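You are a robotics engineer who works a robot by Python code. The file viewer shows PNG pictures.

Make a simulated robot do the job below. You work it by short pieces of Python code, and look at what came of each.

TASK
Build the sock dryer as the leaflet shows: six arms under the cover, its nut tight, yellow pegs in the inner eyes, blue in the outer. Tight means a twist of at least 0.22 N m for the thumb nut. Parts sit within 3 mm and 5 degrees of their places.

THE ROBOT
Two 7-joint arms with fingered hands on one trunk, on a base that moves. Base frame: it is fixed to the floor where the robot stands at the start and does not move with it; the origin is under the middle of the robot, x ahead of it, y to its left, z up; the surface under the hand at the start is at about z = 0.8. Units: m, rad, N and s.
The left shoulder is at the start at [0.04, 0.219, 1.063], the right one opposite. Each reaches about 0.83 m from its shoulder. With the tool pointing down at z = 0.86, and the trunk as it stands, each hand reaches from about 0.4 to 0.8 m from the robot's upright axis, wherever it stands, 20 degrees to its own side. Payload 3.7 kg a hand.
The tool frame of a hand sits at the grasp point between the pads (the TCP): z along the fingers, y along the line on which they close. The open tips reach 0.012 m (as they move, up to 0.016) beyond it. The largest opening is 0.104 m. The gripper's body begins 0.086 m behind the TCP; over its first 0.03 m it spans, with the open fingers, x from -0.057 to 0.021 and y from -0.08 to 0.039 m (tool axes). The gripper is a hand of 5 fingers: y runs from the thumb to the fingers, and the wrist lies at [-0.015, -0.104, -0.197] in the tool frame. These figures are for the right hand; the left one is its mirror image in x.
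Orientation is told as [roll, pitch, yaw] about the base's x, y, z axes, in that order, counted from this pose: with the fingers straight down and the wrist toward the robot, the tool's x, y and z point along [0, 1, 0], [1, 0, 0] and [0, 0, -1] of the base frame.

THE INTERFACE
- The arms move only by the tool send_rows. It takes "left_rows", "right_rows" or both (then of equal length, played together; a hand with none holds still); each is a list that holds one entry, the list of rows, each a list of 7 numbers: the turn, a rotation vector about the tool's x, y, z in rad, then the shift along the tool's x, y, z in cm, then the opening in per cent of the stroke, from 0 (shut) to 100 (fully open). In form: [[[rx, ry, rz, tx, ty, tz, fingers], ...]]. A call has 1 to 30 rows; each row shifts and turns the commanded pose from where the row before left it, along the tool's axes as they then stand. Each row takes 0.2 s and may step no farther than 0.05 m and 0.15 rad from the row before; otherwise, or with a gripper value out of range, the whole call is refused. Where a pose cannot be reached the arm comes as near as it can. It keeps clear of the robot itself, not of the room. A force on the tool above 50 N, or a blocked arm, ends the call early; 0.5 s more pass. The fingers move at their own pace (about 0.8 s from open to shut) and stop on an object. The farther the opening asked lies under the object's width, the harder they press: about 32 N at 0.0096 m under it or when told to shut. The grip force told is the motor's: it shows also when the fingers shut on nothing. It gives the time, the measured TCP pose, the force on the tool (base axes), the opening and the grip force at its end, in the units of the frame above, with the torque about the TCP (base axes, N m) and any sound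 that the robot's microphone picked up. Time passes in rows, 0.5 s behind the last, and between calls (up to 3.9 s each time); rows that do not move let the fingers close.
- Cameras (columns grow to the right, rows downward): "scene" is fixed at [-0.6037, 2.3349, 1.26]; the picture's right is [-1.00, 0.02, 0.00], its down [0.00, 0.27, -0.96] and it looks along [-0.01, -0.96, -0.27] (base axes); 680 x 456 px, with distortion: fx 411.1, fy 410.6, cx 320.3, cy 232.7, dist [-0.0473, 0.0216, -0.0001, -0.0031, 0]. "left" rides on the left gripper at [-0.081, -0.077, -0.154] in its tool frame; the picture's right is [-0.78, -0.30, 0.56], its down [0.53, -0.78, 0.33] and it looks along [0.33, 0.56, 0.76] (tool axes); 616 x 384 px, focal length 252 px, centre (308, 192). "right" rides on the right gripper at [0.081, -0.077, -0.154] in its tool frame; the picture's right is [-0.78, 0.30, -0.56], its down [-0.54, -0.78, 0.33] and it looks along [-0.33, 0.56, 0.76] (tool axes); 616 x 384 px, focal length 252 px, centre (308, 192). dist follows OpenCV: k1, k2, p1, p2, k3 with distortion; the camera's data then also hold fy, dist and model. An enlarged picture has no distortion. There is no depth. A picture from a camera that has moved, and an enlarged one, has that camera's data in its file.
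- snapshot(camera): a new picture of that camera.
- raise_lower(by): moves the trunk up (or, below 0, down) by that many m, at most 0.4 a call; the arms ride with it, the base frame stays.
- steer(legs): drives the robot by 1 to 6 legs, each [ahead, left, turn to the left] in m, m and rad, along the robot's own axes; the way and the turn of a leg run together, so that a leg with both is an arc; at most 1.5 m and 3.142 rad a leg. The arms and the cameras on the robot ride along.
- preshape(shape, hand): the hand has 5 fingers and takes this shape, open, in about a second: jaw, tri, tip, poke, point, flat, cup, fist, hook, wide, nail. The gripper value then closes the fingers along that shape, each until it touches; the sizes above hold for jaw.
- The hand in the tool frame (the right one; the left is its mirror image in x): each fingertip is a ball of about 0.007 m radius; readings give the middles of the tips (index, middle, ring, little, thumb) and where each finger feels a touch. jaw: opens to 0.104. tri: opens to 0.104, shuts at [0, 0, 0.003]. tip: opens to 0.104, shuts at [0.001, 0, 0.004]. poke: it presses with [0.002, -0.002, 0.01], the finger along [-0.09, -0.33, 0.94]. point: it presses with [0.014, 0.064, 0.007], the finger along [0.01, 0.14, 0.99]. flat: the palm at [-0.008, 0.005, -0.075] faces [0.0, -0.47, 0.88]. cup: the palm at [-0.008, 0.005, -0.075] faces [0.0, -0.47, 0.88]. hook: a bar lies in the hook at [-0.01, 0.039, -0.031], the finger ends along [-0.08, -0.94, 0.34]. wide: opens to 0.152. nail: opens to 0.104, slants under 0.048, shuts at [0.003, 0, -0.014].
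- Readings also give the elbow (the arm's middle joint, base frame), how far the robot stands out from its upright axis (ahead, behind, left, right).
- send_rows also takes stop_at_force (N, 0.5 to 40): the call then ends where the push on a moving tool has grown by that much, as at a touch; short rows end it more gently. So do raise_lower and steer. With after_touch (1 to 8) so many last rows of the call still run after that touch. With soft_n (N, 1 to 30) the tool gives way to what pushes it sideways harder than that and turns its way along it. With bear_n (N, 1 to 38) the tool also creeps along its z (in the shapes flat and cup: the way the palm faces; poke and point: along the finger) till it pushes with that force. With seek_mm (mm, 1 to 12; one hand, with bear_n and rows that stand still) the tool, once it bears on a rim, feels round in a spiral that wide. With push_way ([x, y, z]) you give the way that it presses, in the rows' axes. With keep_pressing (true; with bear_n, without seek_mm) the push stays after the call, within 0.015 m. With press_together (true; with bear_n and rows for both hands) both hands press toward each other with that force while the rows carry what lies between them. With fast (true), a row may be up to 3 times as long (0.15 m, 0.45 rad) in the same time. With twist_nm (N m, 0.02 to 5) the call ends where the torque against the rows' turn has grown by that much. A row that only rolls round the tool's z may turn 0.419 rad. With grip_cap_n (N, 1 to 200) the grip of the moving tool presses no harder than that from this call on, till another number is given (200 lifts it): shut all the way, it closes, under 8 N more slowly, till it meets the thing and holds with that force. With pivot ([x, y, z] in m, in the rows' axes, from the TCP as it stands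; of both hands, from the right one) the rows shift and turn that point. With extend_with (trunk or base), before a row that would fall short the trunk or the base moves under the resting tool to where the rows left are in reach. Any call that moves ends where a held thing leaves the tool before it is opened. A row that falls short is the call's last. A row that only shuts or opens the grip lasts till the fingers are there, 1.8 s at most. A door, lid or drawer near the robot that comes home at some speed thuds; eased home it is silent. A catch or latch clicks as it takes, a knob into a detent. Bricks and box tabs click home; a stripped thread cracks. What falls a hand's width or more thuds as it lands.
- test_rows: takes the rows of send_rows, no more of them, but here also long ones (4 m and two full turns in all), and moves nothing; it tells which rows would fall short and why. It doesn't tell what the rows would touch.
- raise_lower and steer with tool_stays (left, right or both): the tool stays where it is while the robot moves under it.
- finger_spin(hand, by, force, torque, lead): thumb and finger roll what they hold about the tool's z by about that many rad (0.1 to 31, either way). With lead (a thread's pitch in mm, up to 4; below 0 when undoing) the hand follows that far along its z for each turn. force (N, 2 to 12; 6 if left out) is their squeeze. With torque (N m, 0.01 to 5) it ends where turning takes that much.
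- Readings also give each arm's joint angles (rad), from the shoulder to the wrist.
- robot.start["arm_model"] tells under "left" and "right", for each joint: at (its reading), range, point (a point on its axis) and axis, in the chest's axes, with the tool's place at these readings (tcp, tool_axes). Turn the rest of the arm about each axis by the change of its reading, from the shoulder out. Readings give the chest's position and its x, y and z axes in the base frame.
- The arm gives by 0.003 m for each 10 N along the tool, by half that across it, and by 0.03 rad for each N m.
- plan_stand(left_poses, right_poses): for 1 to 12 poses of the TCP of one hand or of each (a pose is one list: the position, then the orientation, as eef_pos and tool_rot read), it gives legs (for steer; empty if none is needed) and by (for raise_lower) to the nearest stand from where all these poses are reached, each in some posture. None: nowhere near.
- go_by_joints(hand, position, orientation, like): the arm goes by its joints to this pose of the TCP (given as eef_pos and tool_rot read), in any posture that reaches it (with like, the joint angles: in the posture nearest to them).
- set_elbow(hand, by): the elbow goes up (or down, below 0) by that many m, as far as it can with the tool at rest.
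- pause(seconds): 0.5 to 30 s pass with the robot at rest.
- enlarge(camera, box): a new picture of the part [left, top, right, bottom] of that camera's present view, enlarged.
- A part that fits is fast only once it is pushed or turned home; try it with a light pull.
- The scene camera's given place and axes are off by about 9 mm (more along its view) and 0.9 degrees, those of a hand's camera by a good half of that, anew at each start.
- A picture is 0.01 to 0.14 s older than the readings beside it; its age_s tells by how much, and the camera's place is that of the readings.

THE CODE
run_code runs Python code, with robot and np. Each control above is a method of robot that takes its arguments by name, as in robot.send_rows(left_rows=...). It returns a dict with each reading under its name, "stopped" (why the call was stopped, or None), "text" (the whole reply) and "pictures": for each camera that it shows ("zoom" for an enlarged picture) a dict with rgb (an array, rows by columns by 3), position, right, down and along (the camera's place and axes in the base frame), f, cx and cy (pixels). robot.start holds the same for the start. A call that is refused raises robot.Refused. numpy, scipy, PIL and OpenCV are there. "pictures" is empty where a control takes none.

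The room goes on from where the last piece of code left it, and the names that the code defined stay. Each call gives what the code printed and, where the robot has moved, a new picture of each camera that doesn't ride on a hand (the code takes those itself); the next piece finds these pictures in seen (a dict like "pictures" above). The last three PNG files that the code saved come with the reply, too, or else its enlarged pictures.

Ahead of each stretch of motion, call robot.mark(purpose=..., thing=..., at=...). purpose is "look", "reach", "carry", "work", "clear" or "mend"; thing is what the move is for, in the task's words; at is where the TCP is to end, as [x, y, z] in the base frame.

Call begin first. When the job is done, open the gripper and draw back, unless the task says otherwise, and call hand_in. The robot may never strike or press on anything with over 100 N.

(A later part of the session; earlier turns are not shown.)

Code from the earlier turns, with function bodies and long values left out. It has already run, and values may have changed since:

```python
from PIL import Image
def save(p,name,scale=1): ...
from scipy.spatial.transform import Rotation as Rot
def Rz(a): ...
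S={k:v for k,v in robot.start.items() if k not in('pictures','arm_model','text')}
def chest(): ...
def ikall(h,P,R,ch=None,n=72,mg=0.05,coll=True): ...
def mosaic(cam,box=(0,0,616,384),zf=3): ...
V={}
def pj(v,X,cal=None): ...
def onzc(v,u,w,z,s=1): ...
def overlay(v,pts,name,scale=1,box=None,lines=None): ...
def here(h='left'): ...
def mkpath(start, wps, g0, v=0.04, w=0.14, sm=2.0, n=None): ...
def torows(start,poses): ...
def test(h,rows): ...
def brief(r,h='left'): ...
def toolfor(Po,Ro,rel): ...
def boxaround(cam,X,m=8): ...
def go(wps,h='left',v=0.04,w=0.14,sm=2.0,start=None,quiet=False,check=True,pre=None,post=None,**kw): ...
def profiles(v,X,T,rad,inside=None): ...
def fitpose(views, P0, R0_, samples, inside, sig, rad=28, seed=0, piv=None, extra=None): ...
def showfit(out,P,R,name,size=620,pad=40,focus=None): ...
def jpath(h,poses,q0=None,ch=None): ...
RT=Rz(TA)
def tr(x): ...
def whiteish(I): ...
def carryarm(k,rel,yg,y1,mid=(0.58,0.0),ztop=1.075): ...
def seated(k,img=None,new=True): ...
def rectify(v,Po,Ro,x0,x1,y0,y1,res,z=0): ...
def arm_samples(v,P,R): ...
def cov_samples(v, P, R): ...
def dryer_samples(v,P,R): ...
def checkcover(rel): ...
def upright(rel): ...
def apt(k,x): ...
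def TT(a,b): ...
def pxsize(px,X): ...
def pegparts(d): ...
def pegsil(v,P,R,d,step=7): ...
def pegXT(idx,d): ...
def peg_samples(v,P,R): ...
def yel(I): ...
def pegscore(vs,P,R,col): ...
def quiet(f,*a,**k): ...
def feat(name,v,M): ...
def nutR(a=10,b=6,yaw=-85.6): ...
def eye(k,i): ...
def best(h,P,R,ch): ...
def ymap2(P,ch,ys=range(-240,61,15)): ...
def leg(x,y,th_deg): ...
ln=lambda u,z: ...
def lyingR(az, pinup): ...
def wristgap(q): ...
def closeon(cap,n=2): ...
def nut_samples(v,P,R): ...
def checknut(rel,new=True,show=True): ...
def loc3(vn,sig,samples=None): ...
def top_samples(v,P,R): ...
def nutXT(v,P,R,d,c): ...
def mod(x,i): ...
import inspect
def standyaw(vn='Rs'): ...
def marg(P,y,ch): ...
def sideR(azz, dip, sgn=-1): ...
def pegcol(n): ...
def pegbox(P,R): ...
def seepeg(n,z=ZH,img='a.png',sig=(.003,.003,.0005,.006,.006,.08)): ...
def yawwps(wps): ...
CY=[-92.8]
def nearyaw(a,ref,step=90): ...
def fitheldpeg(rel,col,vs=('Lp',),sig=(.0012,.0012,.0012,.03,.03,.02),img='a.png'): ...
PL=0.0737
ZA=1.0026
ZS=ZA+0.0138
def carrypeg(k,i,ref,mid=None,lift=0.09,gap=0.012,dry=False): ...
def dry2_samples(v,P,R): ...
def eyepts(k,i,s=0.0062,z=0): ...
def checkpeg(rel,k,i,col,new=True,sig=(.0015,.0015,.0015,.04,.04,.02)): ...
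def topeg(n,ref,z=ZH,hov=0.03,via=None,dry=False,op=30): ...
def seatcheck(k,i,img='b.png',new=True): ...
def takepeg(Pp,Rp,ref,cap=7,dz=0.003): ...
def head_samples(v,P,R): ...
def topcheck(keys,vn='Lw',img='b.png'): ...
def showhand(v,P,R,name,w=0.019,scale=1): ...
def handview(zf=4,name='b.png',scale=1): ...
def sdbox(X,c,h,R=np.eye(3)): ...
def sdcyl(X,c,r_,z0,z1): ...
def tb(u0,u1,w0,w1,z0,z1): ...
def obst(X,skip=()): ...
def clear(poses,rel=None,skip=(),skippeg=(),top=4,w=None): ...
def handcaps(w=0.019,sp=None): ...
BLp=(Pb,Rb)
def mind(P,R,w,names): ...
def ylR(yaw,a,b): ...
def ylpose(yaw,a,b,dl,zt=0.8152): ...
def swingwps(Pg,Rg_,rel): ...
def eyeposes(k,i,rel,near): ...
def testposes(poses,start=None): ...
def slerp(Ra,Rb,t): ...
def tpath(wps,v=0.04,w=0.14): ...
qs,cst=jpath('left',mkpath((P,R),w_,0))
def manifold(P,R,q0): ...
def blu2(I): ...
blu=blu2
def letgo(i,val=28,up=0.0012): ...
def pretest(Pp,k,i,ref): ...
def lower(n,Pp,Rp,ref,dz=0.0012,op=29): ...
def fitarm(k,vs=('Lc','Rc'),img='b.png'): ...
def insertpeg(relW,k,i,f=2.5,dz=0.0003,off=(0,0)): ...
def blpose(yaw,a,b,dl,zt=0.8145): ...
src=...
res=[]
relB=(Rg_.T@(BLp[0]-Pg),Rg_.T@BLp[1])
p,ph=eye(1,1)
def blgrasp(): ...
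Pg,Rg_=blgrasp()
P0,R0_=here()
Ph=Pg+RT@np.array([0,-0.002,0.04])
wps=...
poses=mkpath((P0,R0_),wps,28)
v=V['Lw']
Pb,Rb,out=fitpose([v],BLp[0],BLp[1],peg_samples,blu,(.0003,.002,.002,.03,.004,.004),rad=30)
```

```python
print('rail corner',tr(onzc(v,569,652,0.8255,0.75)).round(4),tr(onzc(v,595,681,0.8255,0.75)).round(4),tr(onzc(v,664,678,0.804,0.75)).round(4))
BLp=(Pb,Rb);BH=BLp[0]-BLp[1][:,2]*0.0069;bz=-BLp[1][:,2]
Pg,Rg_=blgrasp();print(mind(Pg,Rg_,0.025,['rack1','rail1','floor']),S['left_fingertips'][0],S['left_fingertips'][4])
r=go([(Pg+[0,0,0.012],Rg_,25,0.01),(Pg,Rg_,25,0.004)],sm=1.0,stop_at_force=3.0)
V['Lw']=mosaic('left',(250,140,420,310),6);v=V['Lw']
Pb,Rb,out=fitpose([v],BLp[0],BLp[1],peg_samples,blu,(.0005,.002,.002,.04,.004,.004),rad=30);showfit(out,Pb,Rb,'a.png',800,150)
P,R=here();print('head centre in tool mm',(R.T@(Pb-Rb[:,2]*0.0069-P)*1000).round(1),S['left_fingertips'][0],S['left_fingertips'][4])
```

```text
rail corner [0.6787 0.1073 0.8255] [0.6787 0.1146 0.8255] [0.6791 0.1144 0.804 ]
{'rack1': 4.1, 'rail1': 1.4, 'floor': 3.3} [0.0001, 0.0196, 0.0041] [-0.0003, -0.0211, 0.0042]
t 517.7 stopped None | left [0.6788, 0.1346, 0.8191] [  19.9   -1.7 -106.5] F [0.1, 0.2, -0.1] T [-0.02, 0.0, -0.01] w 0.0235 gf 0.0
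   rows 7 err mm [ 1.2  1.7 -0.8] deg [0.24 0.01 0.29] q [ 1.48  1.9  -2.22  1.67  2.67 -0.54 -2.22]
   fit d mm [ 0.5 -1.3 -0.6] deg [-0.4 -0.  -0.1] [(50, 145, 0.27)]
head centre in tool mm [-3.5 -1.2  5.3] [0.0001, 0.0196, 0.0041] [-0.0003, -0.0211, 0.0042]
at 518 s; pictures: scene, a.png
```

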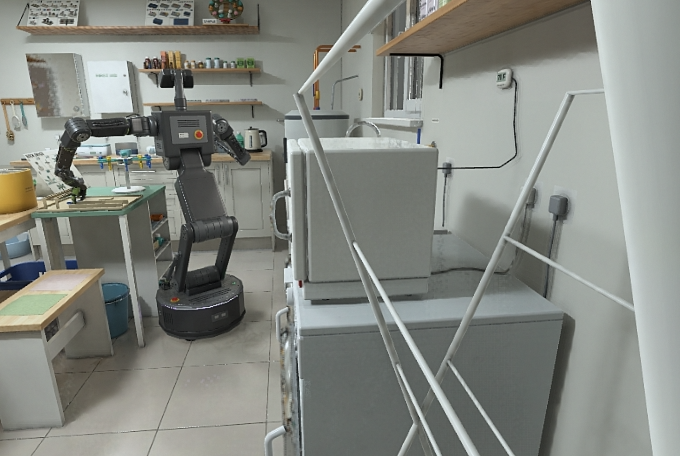

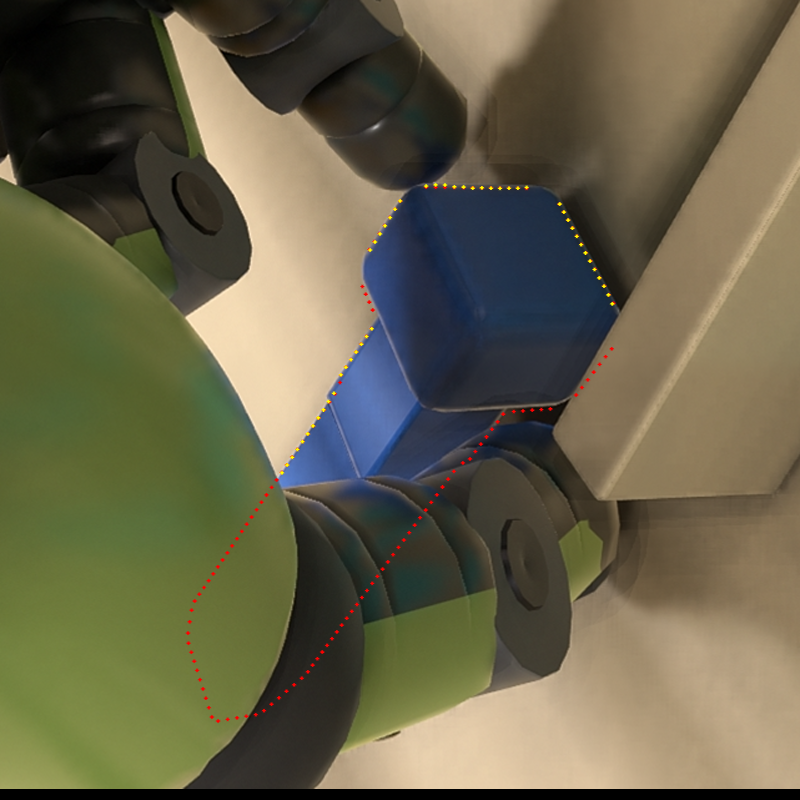

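```python
r=robot.send_rows(left_rows=[[[0,0,0,-0.2,0,0,22]]],stop_at_force=2.0);brief(r)
r=closeon(8,1)
V['Lw']=mosaic('left',(250,140,420,310),6);v=V['Lw']
P,R=here();V['Rt']=mosaic('right',boxaround('right',pegbox(Pb,Rb),12),6)
Pb,Rb,out=fitpose([v],Pb,Rb,peg_samples,blu,(.001,.002,.002,.1,.02,.04),rad=40,piv=[0,0,-0.007]);showfit(out,Pb,Rb,'a.png',800,150)
relB=(R.T@(Pb-P),R.T@Rb);print('head centre in tool mm',(R.T@(Pb-Rb[:,2]*0.0069-P)*1000).round(1),(-relB[1][:,2]).round(3),'foot',tr(Pb-Rb[:,2]*PL).round(4))
overlay(V['Rt'],[pj(V['Rt'],Pb+peg_samples(V['Rt'],Pb,Rb)[0]@Rb.T)],'b.png',2)
```

```text
t 518.3 stopped None | left [0.6758, 0.1339, 0.8212] [  19.9   -1.7 -106.5] F [0.8, -0.3, -0.2] T [-0.02, 0.02, -0.02] w 0.0193 gf 0.1
t 519.4 stopped None | left [0.6758, 0.1341, 0.8209] [  19.9   -1.7 -106.5] F [0.2, -0.5, -0.6] T [-0.02, 0.02, 0.03] w 0.0127 gf 7.9
   tips [0.0001, 0.0136, 0.0039] [-0.0001, -0.0151, 0.0025]
   fit d mm [-1.5  2.1  0.7] deg [ 2.9  0.8 -2.2] [(49, 144, 0.23)]
head centre in tool mm [-1.4 -0.4  5.6] [ 0.914 -0.128  0.386] foot [0.7501 0.0663 0.8107]
at 519 s; pictures: scene, a.png, b.png
```

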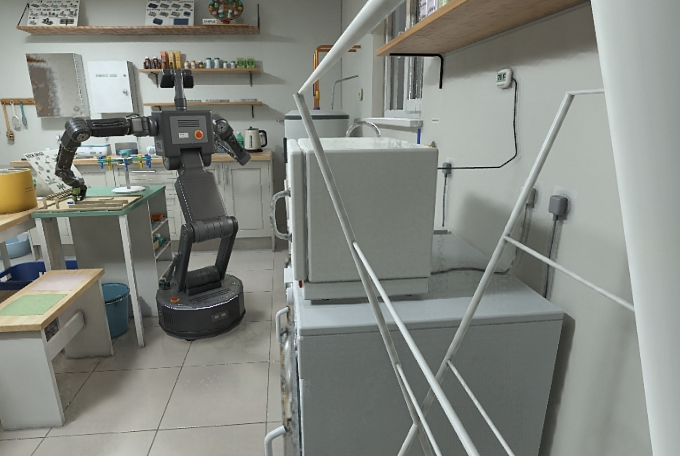

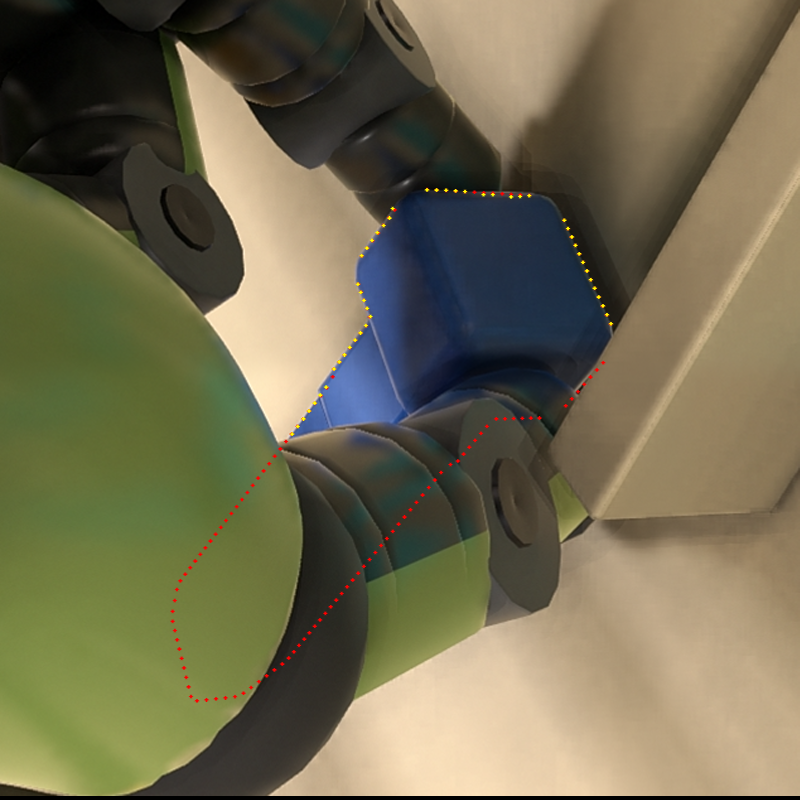

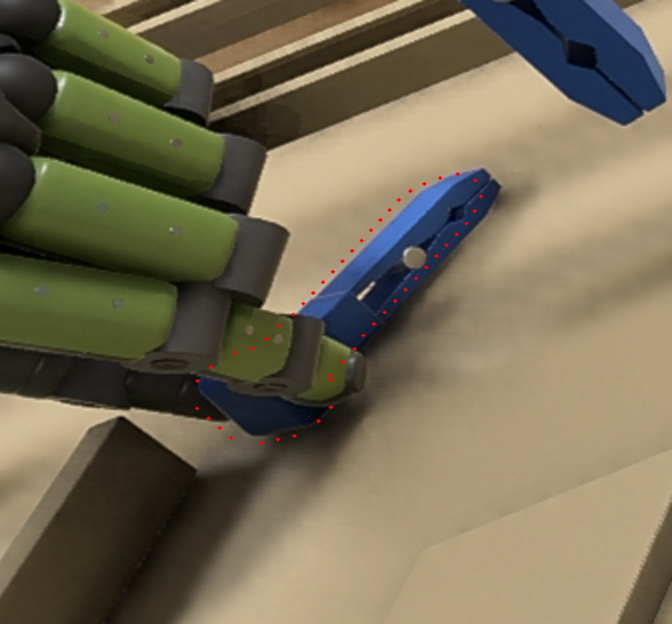

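```python
P,R=here();p,ph=eye(1,1)
c=[toolfor(np.r_[p[:2],ZS],Rz(ph+m*np.pi),relB) for m in(0,1)];Pe,Re=min(c,key=lambda t:t[1][:,2]@np.r_[np.cos(ph),np.sin(ph),0]);print(Pe,Re.round(2),np.degrees(Rot.from_matrix(R.T@Re).magnitude()))
out1=[(P+RT@np.array([-0.001,-0.004,0.012]),R,0,0.006),(P+RT@np.array([-0.012,-0.010,0.023]),R,0,0.012),(P+RT@np.array([-0.062,-0.008,0.028]),R,0,0.025),(P+RT@np.array([-0.068,-0.02,0.09]),slerp(R,Re,0.1),0,0.035)]
wps=out1+[(np.r_[0.65,-0.02,1.05],slerp(R,Re,0.65),0),(Pe+[0.003,0.03,0.088],slerp(R,Re,0.97),0),(Pe+[0,0,0.073],Re,0,0.02)]
poses=mkpath((P,R),wps,0,sm=1.5);clear(poses[1:],relB,top=7);print(len(poses))
ins=mkpath((wps[-1][0],Re),[(Pe+[0,0,0.003],Re,0,0.03)],0,sm=1);print(testposes(poses+ins))
qs,cst=jpath('left',poses+ins);print(cst,qs[::3].round(2))
```

```text
[ 0.6693 -0.1432  1.0105] [[ 0.3   0.85 -0.44]
 [ 0.27 -0.52 -0.81]
 [-0.91  0.13 -0.39]] 105.2560564823028
   clear: rail1 2.8 @0 [-0.001 -0.021 -0.005] | peg:floor 8.2 @0  | rack1 9.8 @0 [ 0.027  0.    -0.042] | floor 10.9 @0 [ 0.    -0.016  0.004] | peg:arm1 12.0 @20  | peg:rack1 14.7 @3  | peg:rail1 26.6 @0 
22
left hand would fall short: row 24, 25, 26 (row 24: joint 3, 5 at its end (1 is at the shoulder); short by 0.008 m and 0.0 rad; another posture of the arm reaches the last pose; with extend_with the robot looks for a place from which the rows are in reach)
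left fingertips at the last pose, as now bent (base frame): [[0.68, -0.154, 1.015], [0.693, -0.097, 1.026], [0.698, -0.084, 1.014], [0.702, -0.076, 1.007], [0.656, -0.138, 1.011]]
Traceback (most recent call last):
  File "code183", line 7, in <module>
    qs,cst=jpath('left',poses+ins);print(cst,qs[::3].round(2))
                                             ~~^^^^^
TypeError: 'NoneType' object is not subscriptable
at 519 s; pictures: scene
```

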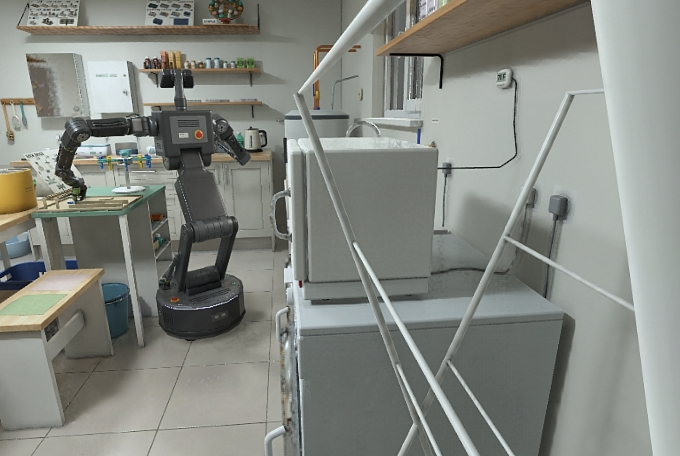

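```python
for PP in(Pe,Pe+[0,0,0.075]):
    Q,E,Mg=ikall('left',PP,Re,n=36,mg=0.0);o=np.lexsort((E[:,2],Q[:,5]>0))
    for j in o:
        if Q[j,1]<2.2 and E[j,1]>0.05:print(Q[j].round(2),E[j].round(2),Mg[j].round(2))
    print()
qs,cst=jpath('left',poses);print(cst,None if qs is None else qs[::2].round(2))
```

```text
[-0.16  0.81  0.37  1.8   1.73 -0.76  0.34] [0.47 0.27 1.  ] 0.72
[-0.23  0.93  0.31  1.8   1.87 -0.62  0.29] [0.48 0.3  1.03] 0.72
[-0.29  1.06  0.24  1.8   2.06 -0.49  0.19] [0.5  0.31 1.06] 0.72
[-0.36  1.18  0.19  1.8   2.34 -0.38 -0.01] [0.51 0.32 1.1 ] 0.52
[-0.42  1.31  0.14  1.8   2.78 -0.3  -0.37] [0.52 0.32 1.13] 0.08
[ 0.39  1.58 -0.91  1.8  -2.44 -0.35 -1.26] [0.55 0.3  1.2 ] 0.42
[-0.53  1.71 -0.1   1.8  -2.12 -0.46 -1.5 ] [0.56 0.28 1.24] 0.62
[-0.61  1.84 -0.14  1.8  -1.91 -0.59 -1.62] [0.57 0.26 1.27] 0.54
[-0.68  1.97 -0.19  1.8  -1.76 -0.72 -1.68] [0.58 0.23 1.29] 0.48
[-0.74  2.09 -0.25  1.8  -1.64 -0.86 -1.71] [0.58 0.2  1.31] 0.41
[-0.16  0.81  0.37  1.8  -1.41  0.76 -2.8 ] [0.47 0.27 1.  ] 0.2
[-0.23  0.93  0.31  1.8  -1.27  0.62 -2.85] [0.48 0.3  1.03] 0.15
[-0.29  1.06  0.24  1.8  -1.08  0.49 -2.95] [0.5  0.31 1.06] 0.05
[-0.42  1.31  0.14  1.8  -0.36  0.3   2.78] [0.52 0.32 1.13] 0.23
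[-0.51  1.44  0.1   1.8   0.22  0.29  2.28] [0.54 0.31 1.17] 0.65
[ 0.39  1.58 -0.91  1.8   0.7   0.35  1.88] [0.55 0.3  1.2 ] 0.72
[-0.53  1.71 -0.1   1.8   1.02  0.46  1.64] [0.56 0.28 1.24] 0.62
[-0.61  1.84 -0.14  1.8   1.23  0.59  1.52] [0.57 0.26 1.27] 0.54
[-0.68  1.97 -0.19  1.8   1.38  0.72  1.46] [0.58 0.23 1.29] 0.48
[-0.74  2.09 -0.25  1.8   1.5   0.86  1.44] [0.58 0.2  1.31] 0.41

[ 0.01  0.75  0.5   1.89  1.54 -1.01  0.6 ] [0.48 0.24 0.99] 0.62
[-0.08  0.88  0.45  1.89  1.64 -0.87  0.59] [0.49 0.27 1.01] 0.62
[-0.18  1.    0.42  1.89  1.75 -0.72  0.57] [0.5  0.29 1.05] 0.62
[-0.29  1.12  0.41  1.89  1.89 -0.58  0.51] [0.51 0.31 1.08] 0.62
[-0.44  1.25  0.44  1.89  2.09 -0.44  0.39] [0.52 0.32 1.12] 0.62
[-0.69  1.37  0.58  1.89  2.42 -0.33  0.14] [0.52 0.33 1.16] 0.44
[ 0.55  1.7  -0.9   1.89 -2.72 -0.28 -0.86] [0.54 0.32 1.24] 0.15
[ 0.05  1.8  -0.52  1.89 -2.27 -0.37 -1.23] [0.54 0.3  1.28] 0.59
[-0.16  1.93 -0.43  1.89 -2.01 -0.49 -1.41] [0.55 0.28 1.31] 0.62
[-0.3   2.05 -0.41  1.89 -1.83 -0.63 -1.51] [0.55 0.25 1.34] 0.51
[-0.4   2.18 -0.43  1.89 -1.7  -0.78 -1.55] [0.55 0.22 1.36] 0.39
[ 2.38  0.49  2.52  1.89 -1.33 -1.36 -1.52] [0.54 0.06 1.4 ] 0.05
[ 0.01  0.75  0.5   1.89 -1.6   1.01 -2.55] [0.48 0.24 0.99] 0.46
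[-0.08  0.88  0.45  1.89 -1.5   0.87 -2.55] [0.49 0.27 1.01] 0.45
[-0.18  1.    0.42  1.89 -1.39  0.72 -2.57] [0.5  0.29 1.05] 0.43
[-0.29  1.12  0.41  1.89 -1.25  0.58 -2.63] [0.51 0.31 1.08] 0.37
[-0.44  1.25  0.44  1.89 -1.05  0.44 -2.76] [0.52 0.32 1.12] 0.25
[ 1.77  1.68 -2.01  1.89 -0.2   0.26  2.83] [0.53 0.33 1.2 ] 0.17
[ 0.55  1.7  -0.9   1.89  0.43  0.28  2.28] [0.54 0.32 1.24] 0.62
[ 0.05  1.8  -0.52  1.89  0.87  0.37  1.92] [0.54 0.3  1.28] 0.62
[-0.16  1.93 -0.43  1.89  1.14  0.49  1.73] [0.55 0.28 1.31] 0.62
[-0.3   2.05 -0.41  1.89  1.31  0.63  1.63] [0.55 0.25 1.34] 0.51
[-0.4   2.18 -0.43  1.89  1.44  0.78  1.59] [0.55 0.22 1.36] 0.39
[2.38 0.49 2.52 1.89 1.81 1.36 1.63] [0.54 0.06 1.4 ] 0.05

2.1203492031271303 [[ 1.57  1.93 -2.27  1.67  2.57 -0.56 -2.15]
 [ 1.6   1.96 -2.24  1.71  2.45 -0.58 -2.03]
 [ 1.52  2.02 -2.17  1.85  2.38 -0.53 -1.95]
 [ 1.44  2.11 -2.06  1.99  2.31 -0.53 -1.8 ]
 [ 1.46  2.13 -1.9   2.    2.35 -0.69 -1.5 ]
 [ 1.58  2.07 -1.87  1.94  2.39 -0.78 -1.19]
 [ 1.72  2.01 -1.89  1.89  2.42 -0.82 -0.88]
 [ 1.9   1.97 -1.96  1.86  2.42 -0.8  -0.56]
 [ 1.93  1.89 -2.01  1.86  2.51 -0.66 -0.34]
 [ 1.98  1.81 -2.09  1.88  2.58 -0.47 -0.11]
 [ 2.16  1.73 -2.33  1.89  2.65 -0.31 -0.06]]
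at 519 s; pictures: none, as the robot has not moved
```

```python
def yawpitch(ty,tp_):
    # R -> Re split into a turn about the vertical and a pitch about the pinch axis
    a0=np.arctan2(R[1,1],R[0,1]);a1=np.arctan2(Re[1,1],Re[0,1]);Rm=Rz(a0-a1)@Re
    return Rz((a1-a0)*ty)@slerp(R,Rm,tp_)
var={}
for nm,(m1,m2,m3) in {'pitch first':((0,0.1),(0.2,0.8),(0.8,1.0)),'yaw first':((0.2,0),(0.95,0.3),(1.0,0.9)),'even':((0.1,0.1),(0.65,0.65),(0.97,0.97)),'over yaw':((0.2,0),(1.2,0.6),(1.1,1.0))}.items():
  for mid in((0.65,-0.02,1.05),(0.70,-0.03,1.07),(0.62,0.02,0.99)):
    w_=out1[:3]+[(out1[3][0],yawpitch(*m1),0,0.035),(np.array(mid),yawpitch(*m2),0),(Pe+[0.003,0.04,0.088],yawpitch(*m3),0),(Pe+[0,0,0.073],Re,0,0.02)]
    ps=mkpath((P,R),w_,0,sm=1.5)+ins;rr=torows((P,R),ps if len(ps)<=30 else ps[1::2]+ps[-1:])
    t=test('left',rr).split('\n')[0][:110];print(nm,mid,len(ps),t);var[nm,mid]=w_
```

```text
pitch first (0.65, -0.02, 1.05) 29 left hand would fall short: row 20 (row 20: joint 5 at its end (1 is at the shoulder); short by 0.014 m and 0.
pitch first (0.7, -0.03, 1.07) 29 left hand would fall short: row 21 (row 21: joint 5 at its end (1 is at the shoulder); short by 0.011 m and 0.
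pitch first (0.62, 0.02, 0.99) 29 left hand would fall short: row 27, 28, 29 (row 27: joint 3, 5 at its end (1 is at the shoulder); short by 0.0
yaw first (0.65, -0.02, 1.05) 29 left hand would fall short: row 27, 28, 29 (row 27: joint 3, 5 at its end (1 is at the shoulder); short by 0.0
yaw first (0.7, -0.03, 1.07) 29 left hand would fall short: row 27, 28, 29 (row 27: joint 3, 5 at its end (1 is at the shoulder); short by 0.0
yaw first (0.62, 0.02, 0.99) 29 left hand would fall short: row 27, 28, 29 (row 27: joint 3, 5 at its end (1 is at the shoulder); short by 0.0
even (0.65, -0.02, 1.05) 27 left hand would fall short: row 25, 26, 27 (row 25: joint 3, 5 at its end (1 is at the shoulder); short by 0.0
even (0.7, -0.03, 1.07) 27 left hand would fall short: row 25, 26, 27 (row 25: joint 3, 5 at its end (1 is at the shoulder); short by 0.0
even (0.62, 0.02, 0.99) 27 left hand would fall short: row 25, 26, 27 (row 25: joint 3, 5 at its end (1 is at the shoulder); short by 0.0
over yaw (0.65, -0.02, 1.05) 31 left hand would fall short: row 15, 16 (row 15: joint 3, 5 at its end (1 is at the shoulder); short by 0.033 m
over yaw (0.7, -0.03, 1.07) 31 left hand would fall short: row 15, 16 (row 15: joint 3, 5 at its end (1 is at the shoulder); short by 0.033 m
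over yaw (0.62, 0.02, 0.99) 31 left hand would fall short: row 15, 16 (row 15: joint 3, 5 at its end (1 is at the shoulder); short by 0.033 m
at 519 s; pictures: scene
```

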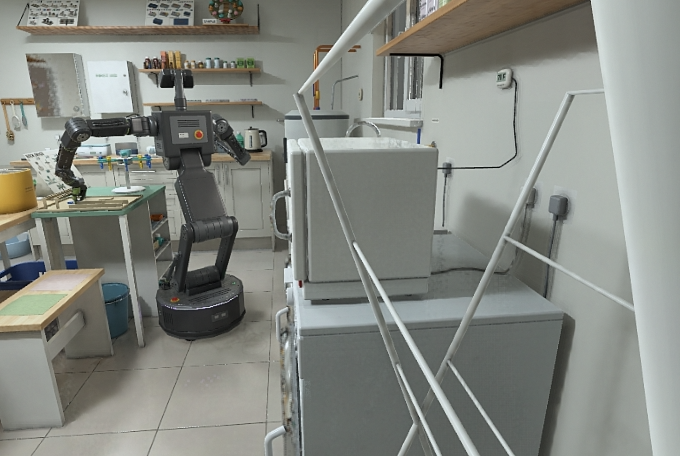

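```python
SE=np.array([0.555,0.298,1.21])
for nm,(m1,m2,m3) in {'pitch first':((0,0.1),(0.3,0.7),(0.8,1.0)),'even':((0.1,0.1),(0.55,0.55),(0.92,0.92)),'late':((0.0,0.1),(0.25,0.35),(0.7,0.7))}.items():
  for mid,m3p in(((0.71,-0.05,1.05),(0.715,-0.15,1.105)),((0.74,-0.06,1.04),(0.73,-0.16,1.105)),((0.76,-0.04,1.0),(0.75,-0.15,1.10))):
    w_=out1[:3]+[(out1[3][0],yawpitch(*m1),0,0.035),(np.array(mid),yawpitch(*m2),0),(np.array(m3p),yawpitch(*m3),0),(Pe+[0.008,-0.003,0.086],Re,0),(Pe+[0,0,0.073],Re,0,0.02)]
    ps=mkpath((P,R),w_,0,sm=1.5)+mkpath((Pe+[0,0,0.073],Re),[(Pe,Re,0)],0,sm=0.5);rr=torows((P,R),ps if len(ps)<=30 else ps[1::2]+ps[-1:])
    dmax=max(np.linalg.norm(p+r_@[0.015,-0.1045,-0.197]-SE) for p,r_,g in ps[8:-3])
    t=test('left',rr).split('\n')[0][:100];qs,cst=jpath('left',ps);print(nm,mid,len(ps),round(dmax,3),cst if qs is not None else None,t);var[nm,mid]=w_
```

```text
pitch first (0.71, -0.05, 1.05) 27 0.356 6.4990093953476205 left hand would fall short: row 22 (row 22: joint 5 at its end (1 is at the shoulder); short by 0.01
pitch first (0.74, -0.06, 1.04) 27 0.384 6.966554172242918 left hand would fall short: row 22 (row 22: joint 5 at its end (1 is at the shoulder); short by 0.01
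pitch first (0.76, -0.04, 1.0) 27 0.396 8.35462732799617 every row is in reach
even (0.71, -0.05, 1.05) 25 0.295 3.889016754762136 left hand would fall short: row 24, 25 (row 24: joint 3, 5 at its end (1 is at the shoulder); short 
even (0.74, -0.06, 1.04) 26 0.314 4.274085353260005 left hand would fall short: row 25, 26 (row 25: joint 3, 5 at its end (1 is at the shoulder); short 
even (0.76, -0.04, 1.0) 26 0.321 4.329948319181816 left hand would fall short: row 25, 26 (row 25: joint 3, 5 at its end (1 is at the shoulder); short 
late (0.71, -0.05, 1.05) 28 0.338 4.007711747722119 left hand would fall short: row 27, 28 (row 27: joint 3, 5 at its end (1 is at the shoulder); short 
late (0.74, -0.06, 1.04) 29 0.355 4.284486331689883 left hand would fall short: row 28, 29 (row 28: joint 3, 5 at its end (1 is at the shoulder); short 
late (0.76, -0.04, 1.0) 28 0.36 4.643221029427342 left hand would fall short: row 27, 28 (row 27: joint 3, 5 at its end (1 is at the shoulder); short
at 519 s; pictures: scene
```

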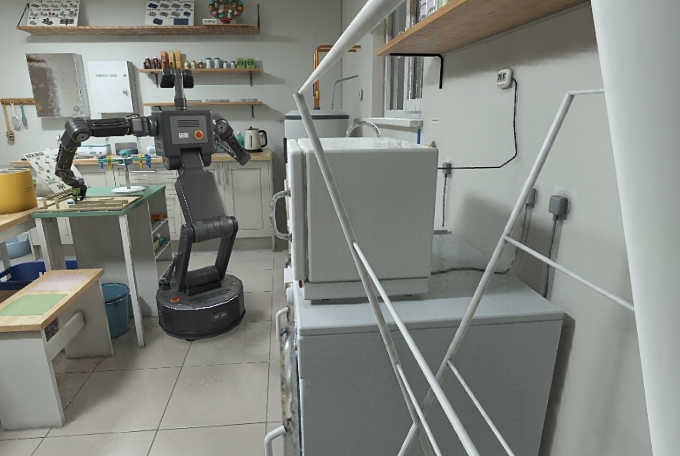

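```python
Pm=np.array([0.705,-0.045,1.06]);Rm=yawpitch(0.35,0.72)
print(np.linalg.norm(Pm+Rm@[0.015,-0.1045,-0.197]-SE))
Q,E,Mg=ikall('left',Pm,Rm,n=60,mg=-0.05);k=(Q[:,5]<0)&(Q[:,1]<1.62)&(E[:,1]>0.15)&(E[:,2]>1.03)&(Q[:,2]<1.5)
for j in np.where(k)[0][np.argsort(-E[k,2])]:print(Q[j].round(2),E[j].round(3),Mg[j].round(2))
w1=out1[:3]+[(out1[3][0],yawpitch(0.03,0.1),0,0.035),(Pm,Rm,0)]
poses=mkpath((P,R),w1,0,sm=1.5);clear(poses[1:],relB,top=8);print(len(poses),testposes(poses))
w2=[(Pe+[0.012,0.03,0.088],yawpitch(0.9,0.97),0),(Pe+[0,0,0.073],Re,0,0.02)]
clear(mkpath((Pm,Rm),w2,0),relB)
```

```text
0.34310549865032375
[ 2.13  1.33 -2.44  1.11  2.88 -1.39 -0.82] [0.583 0.241 1.245] -0.01
[ 1.95  1.36 -2.18  1.11  2.78 -1.41 -0.76] [0.582 0.245 1.23 ] 0.08
[ 1.7   1.39 -1.84  1.11  2.68 -1.43 -0.71] [0.582 0.248 1.216] 0.18
[ 1.41  1.39 -1.46  1.11  2.59 -1.46 -0.66] [0.581 0.249 1.201] 0.27
[ 1.14  1.38 -1.11  1.11  2.5  -1.49 -0.61] [0.58  0.249 1.186] 0.36
[ 0.93  1.34 -0.81  1.11  2.41 -1.53 -0.57] [0.579 0.247 1.171] 0.46
[ 0.79  1.3  -0.59  1.11  2.32 -1.57 -0.53] [0.579 0.243 1.156] 0.44
[ 0.7   1.26 -0.41  1.11  2.23 -1.61 -0.49] [0.578 0.238 1.142] 0.4
[ 0.65  1.21 -0.27  1.11  2.15 -1.66 -0.46] [0.577 0.232 1.129] 0.35
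[ 0.62  1.16 -0.15  1.11  2.06 -1.71 -0.43] [0.576 0.224 1.116] 0.3
[ 0.6   1.1  -0.05  1.11  1.98 -1.76 -0.4 ] [0.575 0.215 1.104] 0.25
[ 0.6   1.05  0.04  1.11  1.9  -1.81 -0.38] [0.574 0.205 1.093] 0.19
[ 0.61  1.    0.12  1.11  1.81 -1.87 -0.36] [0.572 0.194 1.083] 0.14
[ 0.63  0.94  0.2   1.11  1.73 -1.92 -0.35] [0.571 0.181 1.075] 0.08
[ 0.65  0.89  0.27  1.11  1.64 -1.98 -0.35] [0.57  0.168 1.067] 0.03
[ 0.67  0.84  0.35  1.11  1.56 -2.04 -0.34] [0.57  0.154 1.062] -0.03
   clear: rail1 2.8 @0 [-0.001 -0.021 -0.005] | peg:floor 8.2 @0  | rack1 9.8 @0 [ 0.027  0.    -0.042] | floor 10.9 @0 [ 0.    -0.016  0.004] | peg:rack1 14.7 @3  | peg:rail1 26.6 @0  | peg:rack2 36.6 @1  | rack2 61.5 @0 [ 0.039 -0.004 -0.051]
16 every row is in reach
left fingertips at the last pose, as now bent (base frame): [[0.705, -0.059, 1.059], [0.746, -0.032, 1.092], [0.762, -0.026, 1.087], [0.774, -0.023, 1.085], [0.701, -0.031, 1.057]]
   clear: peg:arm1 12.0 @9  | peg:peg10 39.3 @9  | arm1 68.9 @9 [ 0.043  0.016 -0.046] | peg10 70.8 @9 [ 0.    -0.016  0.004]
at 519 s; pictures: scene
```

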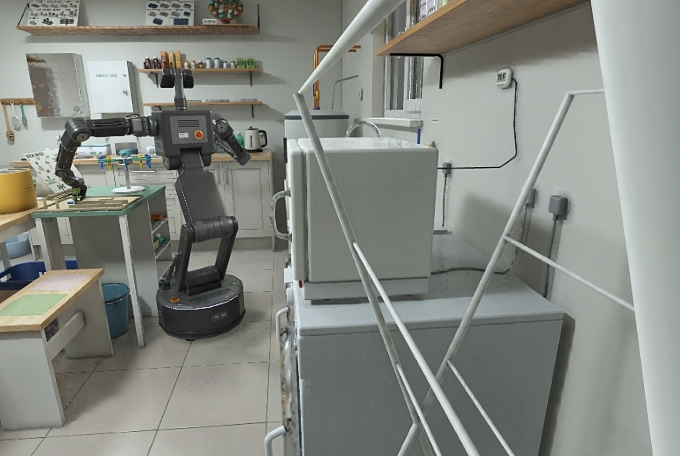

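```python
robot.mark(purpose='carry',thing='blue peg',at=[float(a) for a in Pe])
Rpick=R.copy();R2mid=yawpitch(0.9,0.97)
r=go(w1,sm=1.5);print(S['left_elbow'])
P,R=here()
V['Lp']=mosaic('left',boxaround('left',pegbox(P+R@relB[0],R@relB[1]),30),4);V['Rp']=mosaic('right',boxaround('right',pegbox(P+R@relB[0],R@relB[1]),14),6)
relB=fitheldpeg(relB,blu,('Lp','Rp'),(.0015,.0015,.0015,.06,.06,.04));print((-relB[1][:,2]).round(3))
ps=mkpath((P,R),w2,0)+mkpath((Pe+[0,0,0.073],Re),[(Pe,Re,0,0.012)],0,sm=0.5);print(testposes(ps))
```

```text
t 523.2 stopped None | left [0.7059, -0.0444, 1.0624] [-42.5  -5.9 -81. ] F [0.3, -0.7, -0.2] T [0.0, 0.0, 0.01] w 0.0136 gf 8.3
   rows 16 err mm [2.  0.4 1.3] deg [-0.03 -0.04  0.21] q [ 1.1   1.39 -1.06  1.13  2.49 -1.49 -0.61]
[0.5802, 0.25, 1.1872]
   fit d mm [ 0.2  0.6 -0.5] deg [1.5 0.1 1.1] [(25, 92, 0.22), (50, 64, 0.9)]
rel [-7.3  0.8  3.4] peg axis in tool deg [52.5 -5.8]
[ 0.917 -0.102  0.386]
every row is in reach
left fingertips at the last pose, as now bent (base frame): [[0.678, -0.154, 1.01], [0.694, -0.093, 1.024], [0.699, -0.082, 1.012], [0.706, -0.074, 1.003], [0.654, -0.139, 1.007]]
at 523 s; pictures: scene, a.png
```

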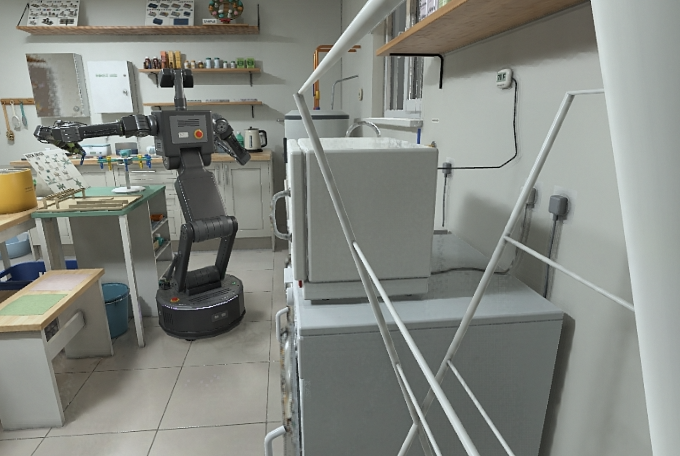

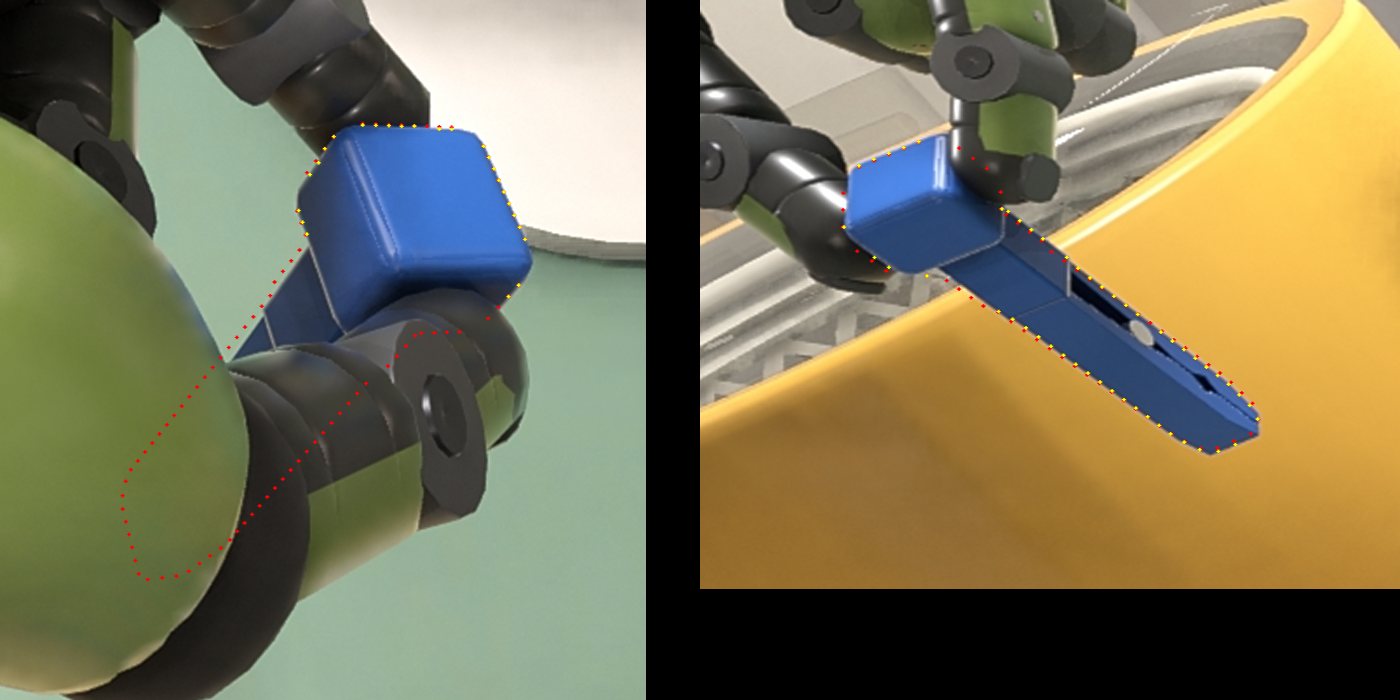

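```python
def multifit(items,rel,col,sigv=0.002,rad=14,img='a.png'):
    # items: (view, toolP, toolR, free shift?)
    n=len(items);x=np.zeros(6+3*n);sig=np.r_[[.002]*3,[.06]*3,np.concatenate([[sigv if it[3] else 1e-5]*3 for it in items])]
    def pose(x,j):
        v,P,R,fr=items[j];Rl=rel[1]@Rot.from_rotvec(x[3:6]).as_matrix();pl=rel[0]+x[:3]+(rel[1]-Rl)@[0,0,-0.007];return P+R@pl+x[6+3*j:9+3*j],R@Rl,(pl,Rl)
    for r_ in(rad,rad*0.7,rad*0.5,5,4,3,2.5,2):
        A=[];b=[];outs=[]
        for j,it in enumerate(items):
            v=it[0];Po,Ro,_=pose(x,j);Xl,Tl=peg_samples(v,Po,Ro);u,nn,s,w,sub=profiles(v,Po+Xl@Ro.T,Tl@Ro.T,int(rad)+6,col)
            sc=w*np.exp(-0.5*(s/r_*1.5)**2)*(np.abs(s)<=r_);i=sc.argmax(1);rr=np.arange(len(u));ok=sc[rr,i]>0.05;o=sub[rr,i];J=np.zeros((len(u),len(x)))
            for m in range(len(x)):
                e=np.zeros(len(x));e[m]=1e-6;P2,R2,_=pose(x+e,j);J[:,m]=((pj(v,P2+Xl@R2.T)-u)*nn).sum(1)/1e-6
            wt=np.sqrt(w[rr,i]/(1+(o/(r_/2))**2))[ok];A.append(J[ok]*wt[:,None]);b.append(o[ok]*wt);outs.append((v,Xl,(u+nn*o[:,None])[ok],o[ok]))
        A=np.concatenate(A);b=np.concatenate(b);H=A.T@A+np.diag(1/sig**2);x=x+np.linalg.solve(H,A.T@b-x/sig**2)
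    ims=[]
    for j,o in enumerate(outs):
        Po,Ro,rl=pose(x,j);showfit([o],Po,Ro,'tmp2.bmp',480,30);ims.append(np.array(Image.open('tmp2.bmp')))
    save(np.concatenate(ims,1),img)
    print('rel',(rl[0]*1000).round(1),'dir',(-rl[1][:,2]).round(3),'pin',rl[1][:,1].round(3),'shifts',(x[6:]*1000).round(1),'sd deg',np.degrees(np.sqrt(np.diag(np.linalg.inv(H))[3:6])).round(2),[(len(o[3]),float(np.median(np.abs(o[3])).round(2))) for o in outs])
    return rl
ITM=[(V['Lp'],P,R,False),(V['Rp'],P,R,True),(V['Rt'],np.array([0.6758,0.1341,0.8209]),Rpick,True)]
relB2=multifit(ITM,(np.array([-0.0075,0.0005,0.003]),Rpick.T@Rb),blu)
```

```text
rel [-6.7  1.2  4.3] dir [ 0.904 -0.114  0.411] pin [0.091 0.993 0.075] shifts [-0.  -0.  -0.   1.8  0.4  1.2  1.3 -0.3  0.3] sd deg [0.2  0.22 0.73] [(33, 0.43), (58, 0.58), (39, 0.29)]
at 523 s; pictures: a.png
```

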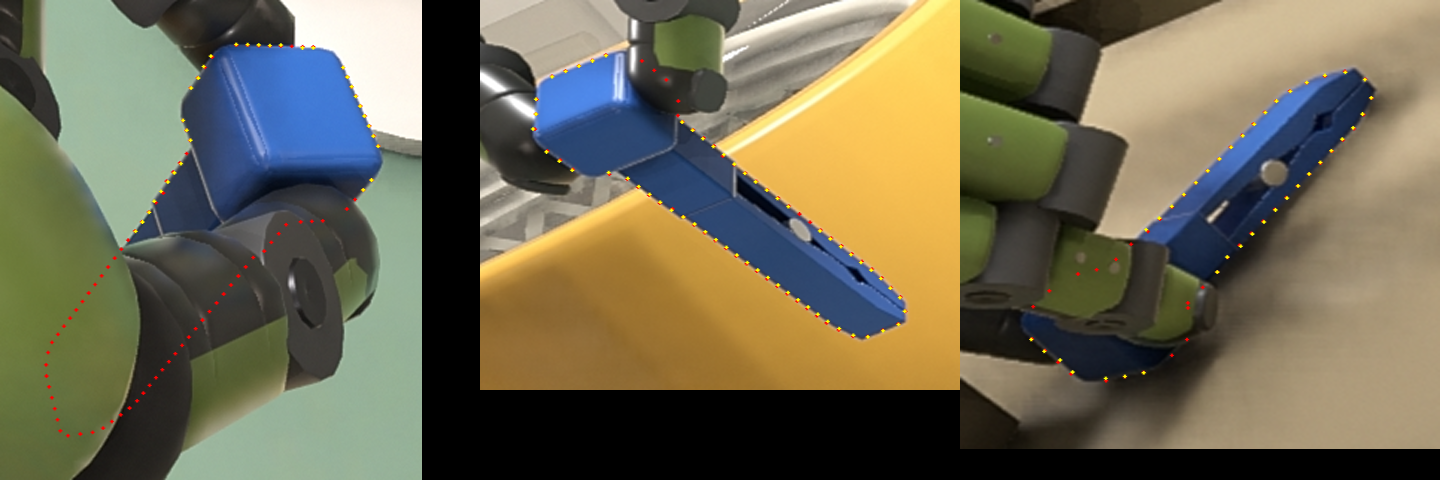

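```python
relB=relB2;p,ph=eye(1,1)
c=[toolfor(np.r_[p[:2],ZS],Rz(ph+m*np.pi),relB) for m in(0,1)];Pe,Re=min(c,key=lambda t:t[1][:,2]@np.r_[np.cos(ph),np.sin(ph),0])
P,R=here();w2=[(Pe+[0.012,0.03,0.088],slerp(R,Re,0.88),0),(Pe+[0,0,0.072],Re,0,0.02)]
ps=mkpath((P,R),w2,0);clear(ps,relB);t=testposes(ps+mkpath((Pe+[0,0,0.072],Re),[(Pe,Re,0,0.012)],0,sm=0.5));print(t)
assert t.startswith('every')
r=go(w2);print(S['left_elbow'])
relW,relB3=checkpeg(relB,1,1,blu,sig=(.0008,.0008,.0008,.008,.008,.015))
print(testposes(mkpath(here(),[(Pe,Re,0,0.012)],0,sm=0.5)))
```

```text
clear: peg:arm1 11.0 @9  | peg:peg10 39.2 @9  | arm1 70.1 @9 [ 0.    -0.016  0.004] | peg10 72.1 @9 [ 0.    -0.016  0.004]
every row is in reach
left fingertips at the last pose, as now bent (base frame): [[0.677, -0.153, 1.012], [0.695, -0.092, 1.027], [0.7, -0.081, 1.015], [0.707, -0.072, 1.007], [0.654, -0.137, 1.009]]
t 525.9 stopped None | left [0.6681, -0.142, 1.0838] [-65.7  -6.7 -32.4] F [0.6, 0.9, -0.8] T [0.03, 0.01, 0.01] w 0.0136 gf 8.4
   rows 10 err mm [-0.6  1.5 -0.2] deg [-0.18 -0.   -0.2 ] q [ 1.65  1.68 -1.88  1.89  2.88 -0.29 -0.25]
[0.5325, 0.3257, 1.2057]
   fit d mm [0.3 0.1 1.6] deg [ 0.  -0.1  0. ] [(421, 741, 0.58)]
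   fit d mm [-0.6 -2.3  2.1] deg [ 0.1  0.2 -0.1] [(334, 767, 0.69)]
   fit d mm [-0.8 -0.7  1.1] deg [ 0.4 -0.1 -0.8] [(35, 90, 0.31), (68, 78, 0.62)]
foot-eye mm (along,across,up) [ 1.1  1.7 11.2] head [ 1.6  2.2 84.9] yaw err -1.0 rel mm [-7.4  0.6  3.1]
left hand would fall short: row 4, 5, 6, 7 (row 4: joint 3, 5 at its end (1 is at the shoulder); short by 0.005 m and 0.0 rad; another posture of the arm reaches the last pose; with extend_with the robot looks for a place from which the rows are in reach)
left fingertips at the last pose, as now bent (base frame): [[0.678, -0.154, 1.012], [0.695, -0.093, 1.028], [0.7, -0.082, 1.016], [0.707, -0.073, 1.007], [0.654, -0.138, 1.009]]
at 526 s; pictures: scene, a.png
```

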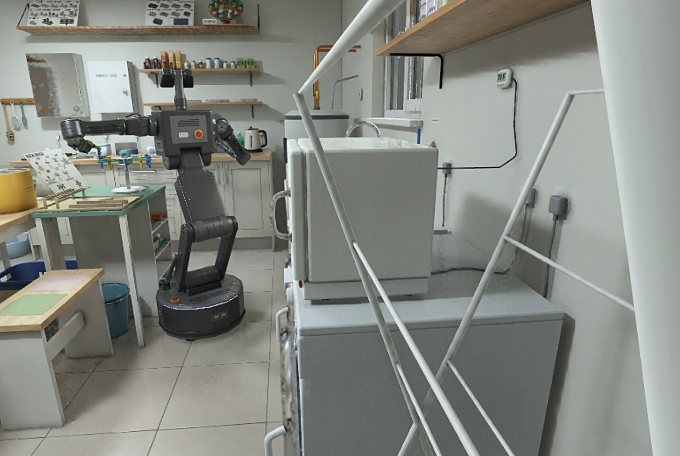

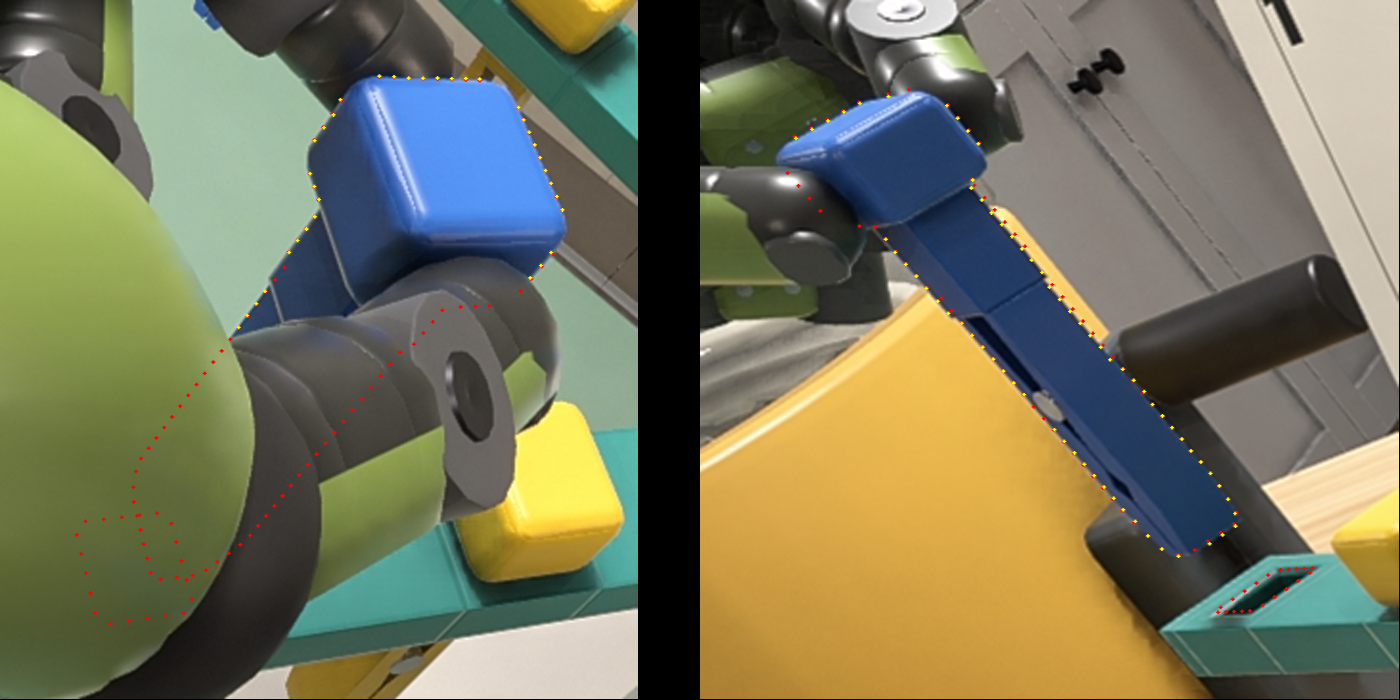

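```python
A1=fitarm(1)
p,ph=eye(1,1);P,R=here();Ro=R@relW[1];a=np.radians(nearyaw(np.degrees(ph),np.degrees(np.arctan2(Ro[1,0],Ro[0,0])),180));Rt=Rz(a)
for dz in(0.002,0.004,0.006):
    C=toolfor(np.r_[p[:2],ZS+dz],Rt,relW);clear([(C[0],C[1],0),(C[0],C[1],28)],top=2)
A=toolfor(np.r_[p[:2],ZA+PL+0.008],Rt,relW);print((A[0]-P)*1000,np.degrees(Rot.from_matrix(A[1]@R.T).as_rotvec()))
print(testposes(mkpath((P,R),[(A[0],A[1],0,0.003)],0,sm=1)))
print(S['chest position'],S['trunk travel left (down, up)'],S['right_eef_pos'])
ITM2=ITM+[(V['Rc'],P,R,True)];relB4=multifit(ITM2,relB,blu,img='c.png')
```

```text
fit d mm [ 0.7  0.1 -0.3] deg [-0.1 -0.1 -0. ] [(72, 202, 0.42), (108, 181, 0.35)]
   arm 1 eye 0 off (along,across,up) mm [ 0.7  0.1 -0.1]
   arm 1 eye 1 off (along,across,up) mm [ 0.7  0.  -0. ]
   clear: arm1 2.2 @0 [ 0.    -0.016  0.004] | peg10 39.1 @0 [ 0.    -0.016  0.004]
   clear: arm1 3.9 @0 [ 0.    -0.016  0.004] | peg10 39.1 @0 [ 0.    -0.016  0.004]
   clear: arm1 5.7 @0 [ 0.    -0.016  0.004] | peg10 39.1 @0 [ 0.    -0.016  0.004]
[ 0.8355 -2.4303 -3.1986] [0.5296 0.1473 1.0457]
every row is in reach
left fingertips at the last pose, as now bent (base frame): [[0.679, -0.155, 1.08], [0.695, -0.094, 1.097], [0.7, -0.082, 1.084], [0.706, -0.074, 1.076], [0.654, -0.139, 1.078]]
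[0.0955, 0.0131, 1.2119] [-0.45, 0.022] [0.2462, -0.4677, 1.0239]
rel [-6.6  1.2  4.4] dir [ 0.902 -0.106  0.419] pin [0.078 0.993 0.083] shifts [-0.  -0.  -0.   2.7  1.3  1.3  1.3  0.   0.7 -0.7  1.1 -0.8] sd deg [0.11 0.16 0.57] [(34, 0.4), (58, 0.63), (39, 0.36), (68, 0.4)]
at 526 s; pictures: scene, b.png, c.png
```

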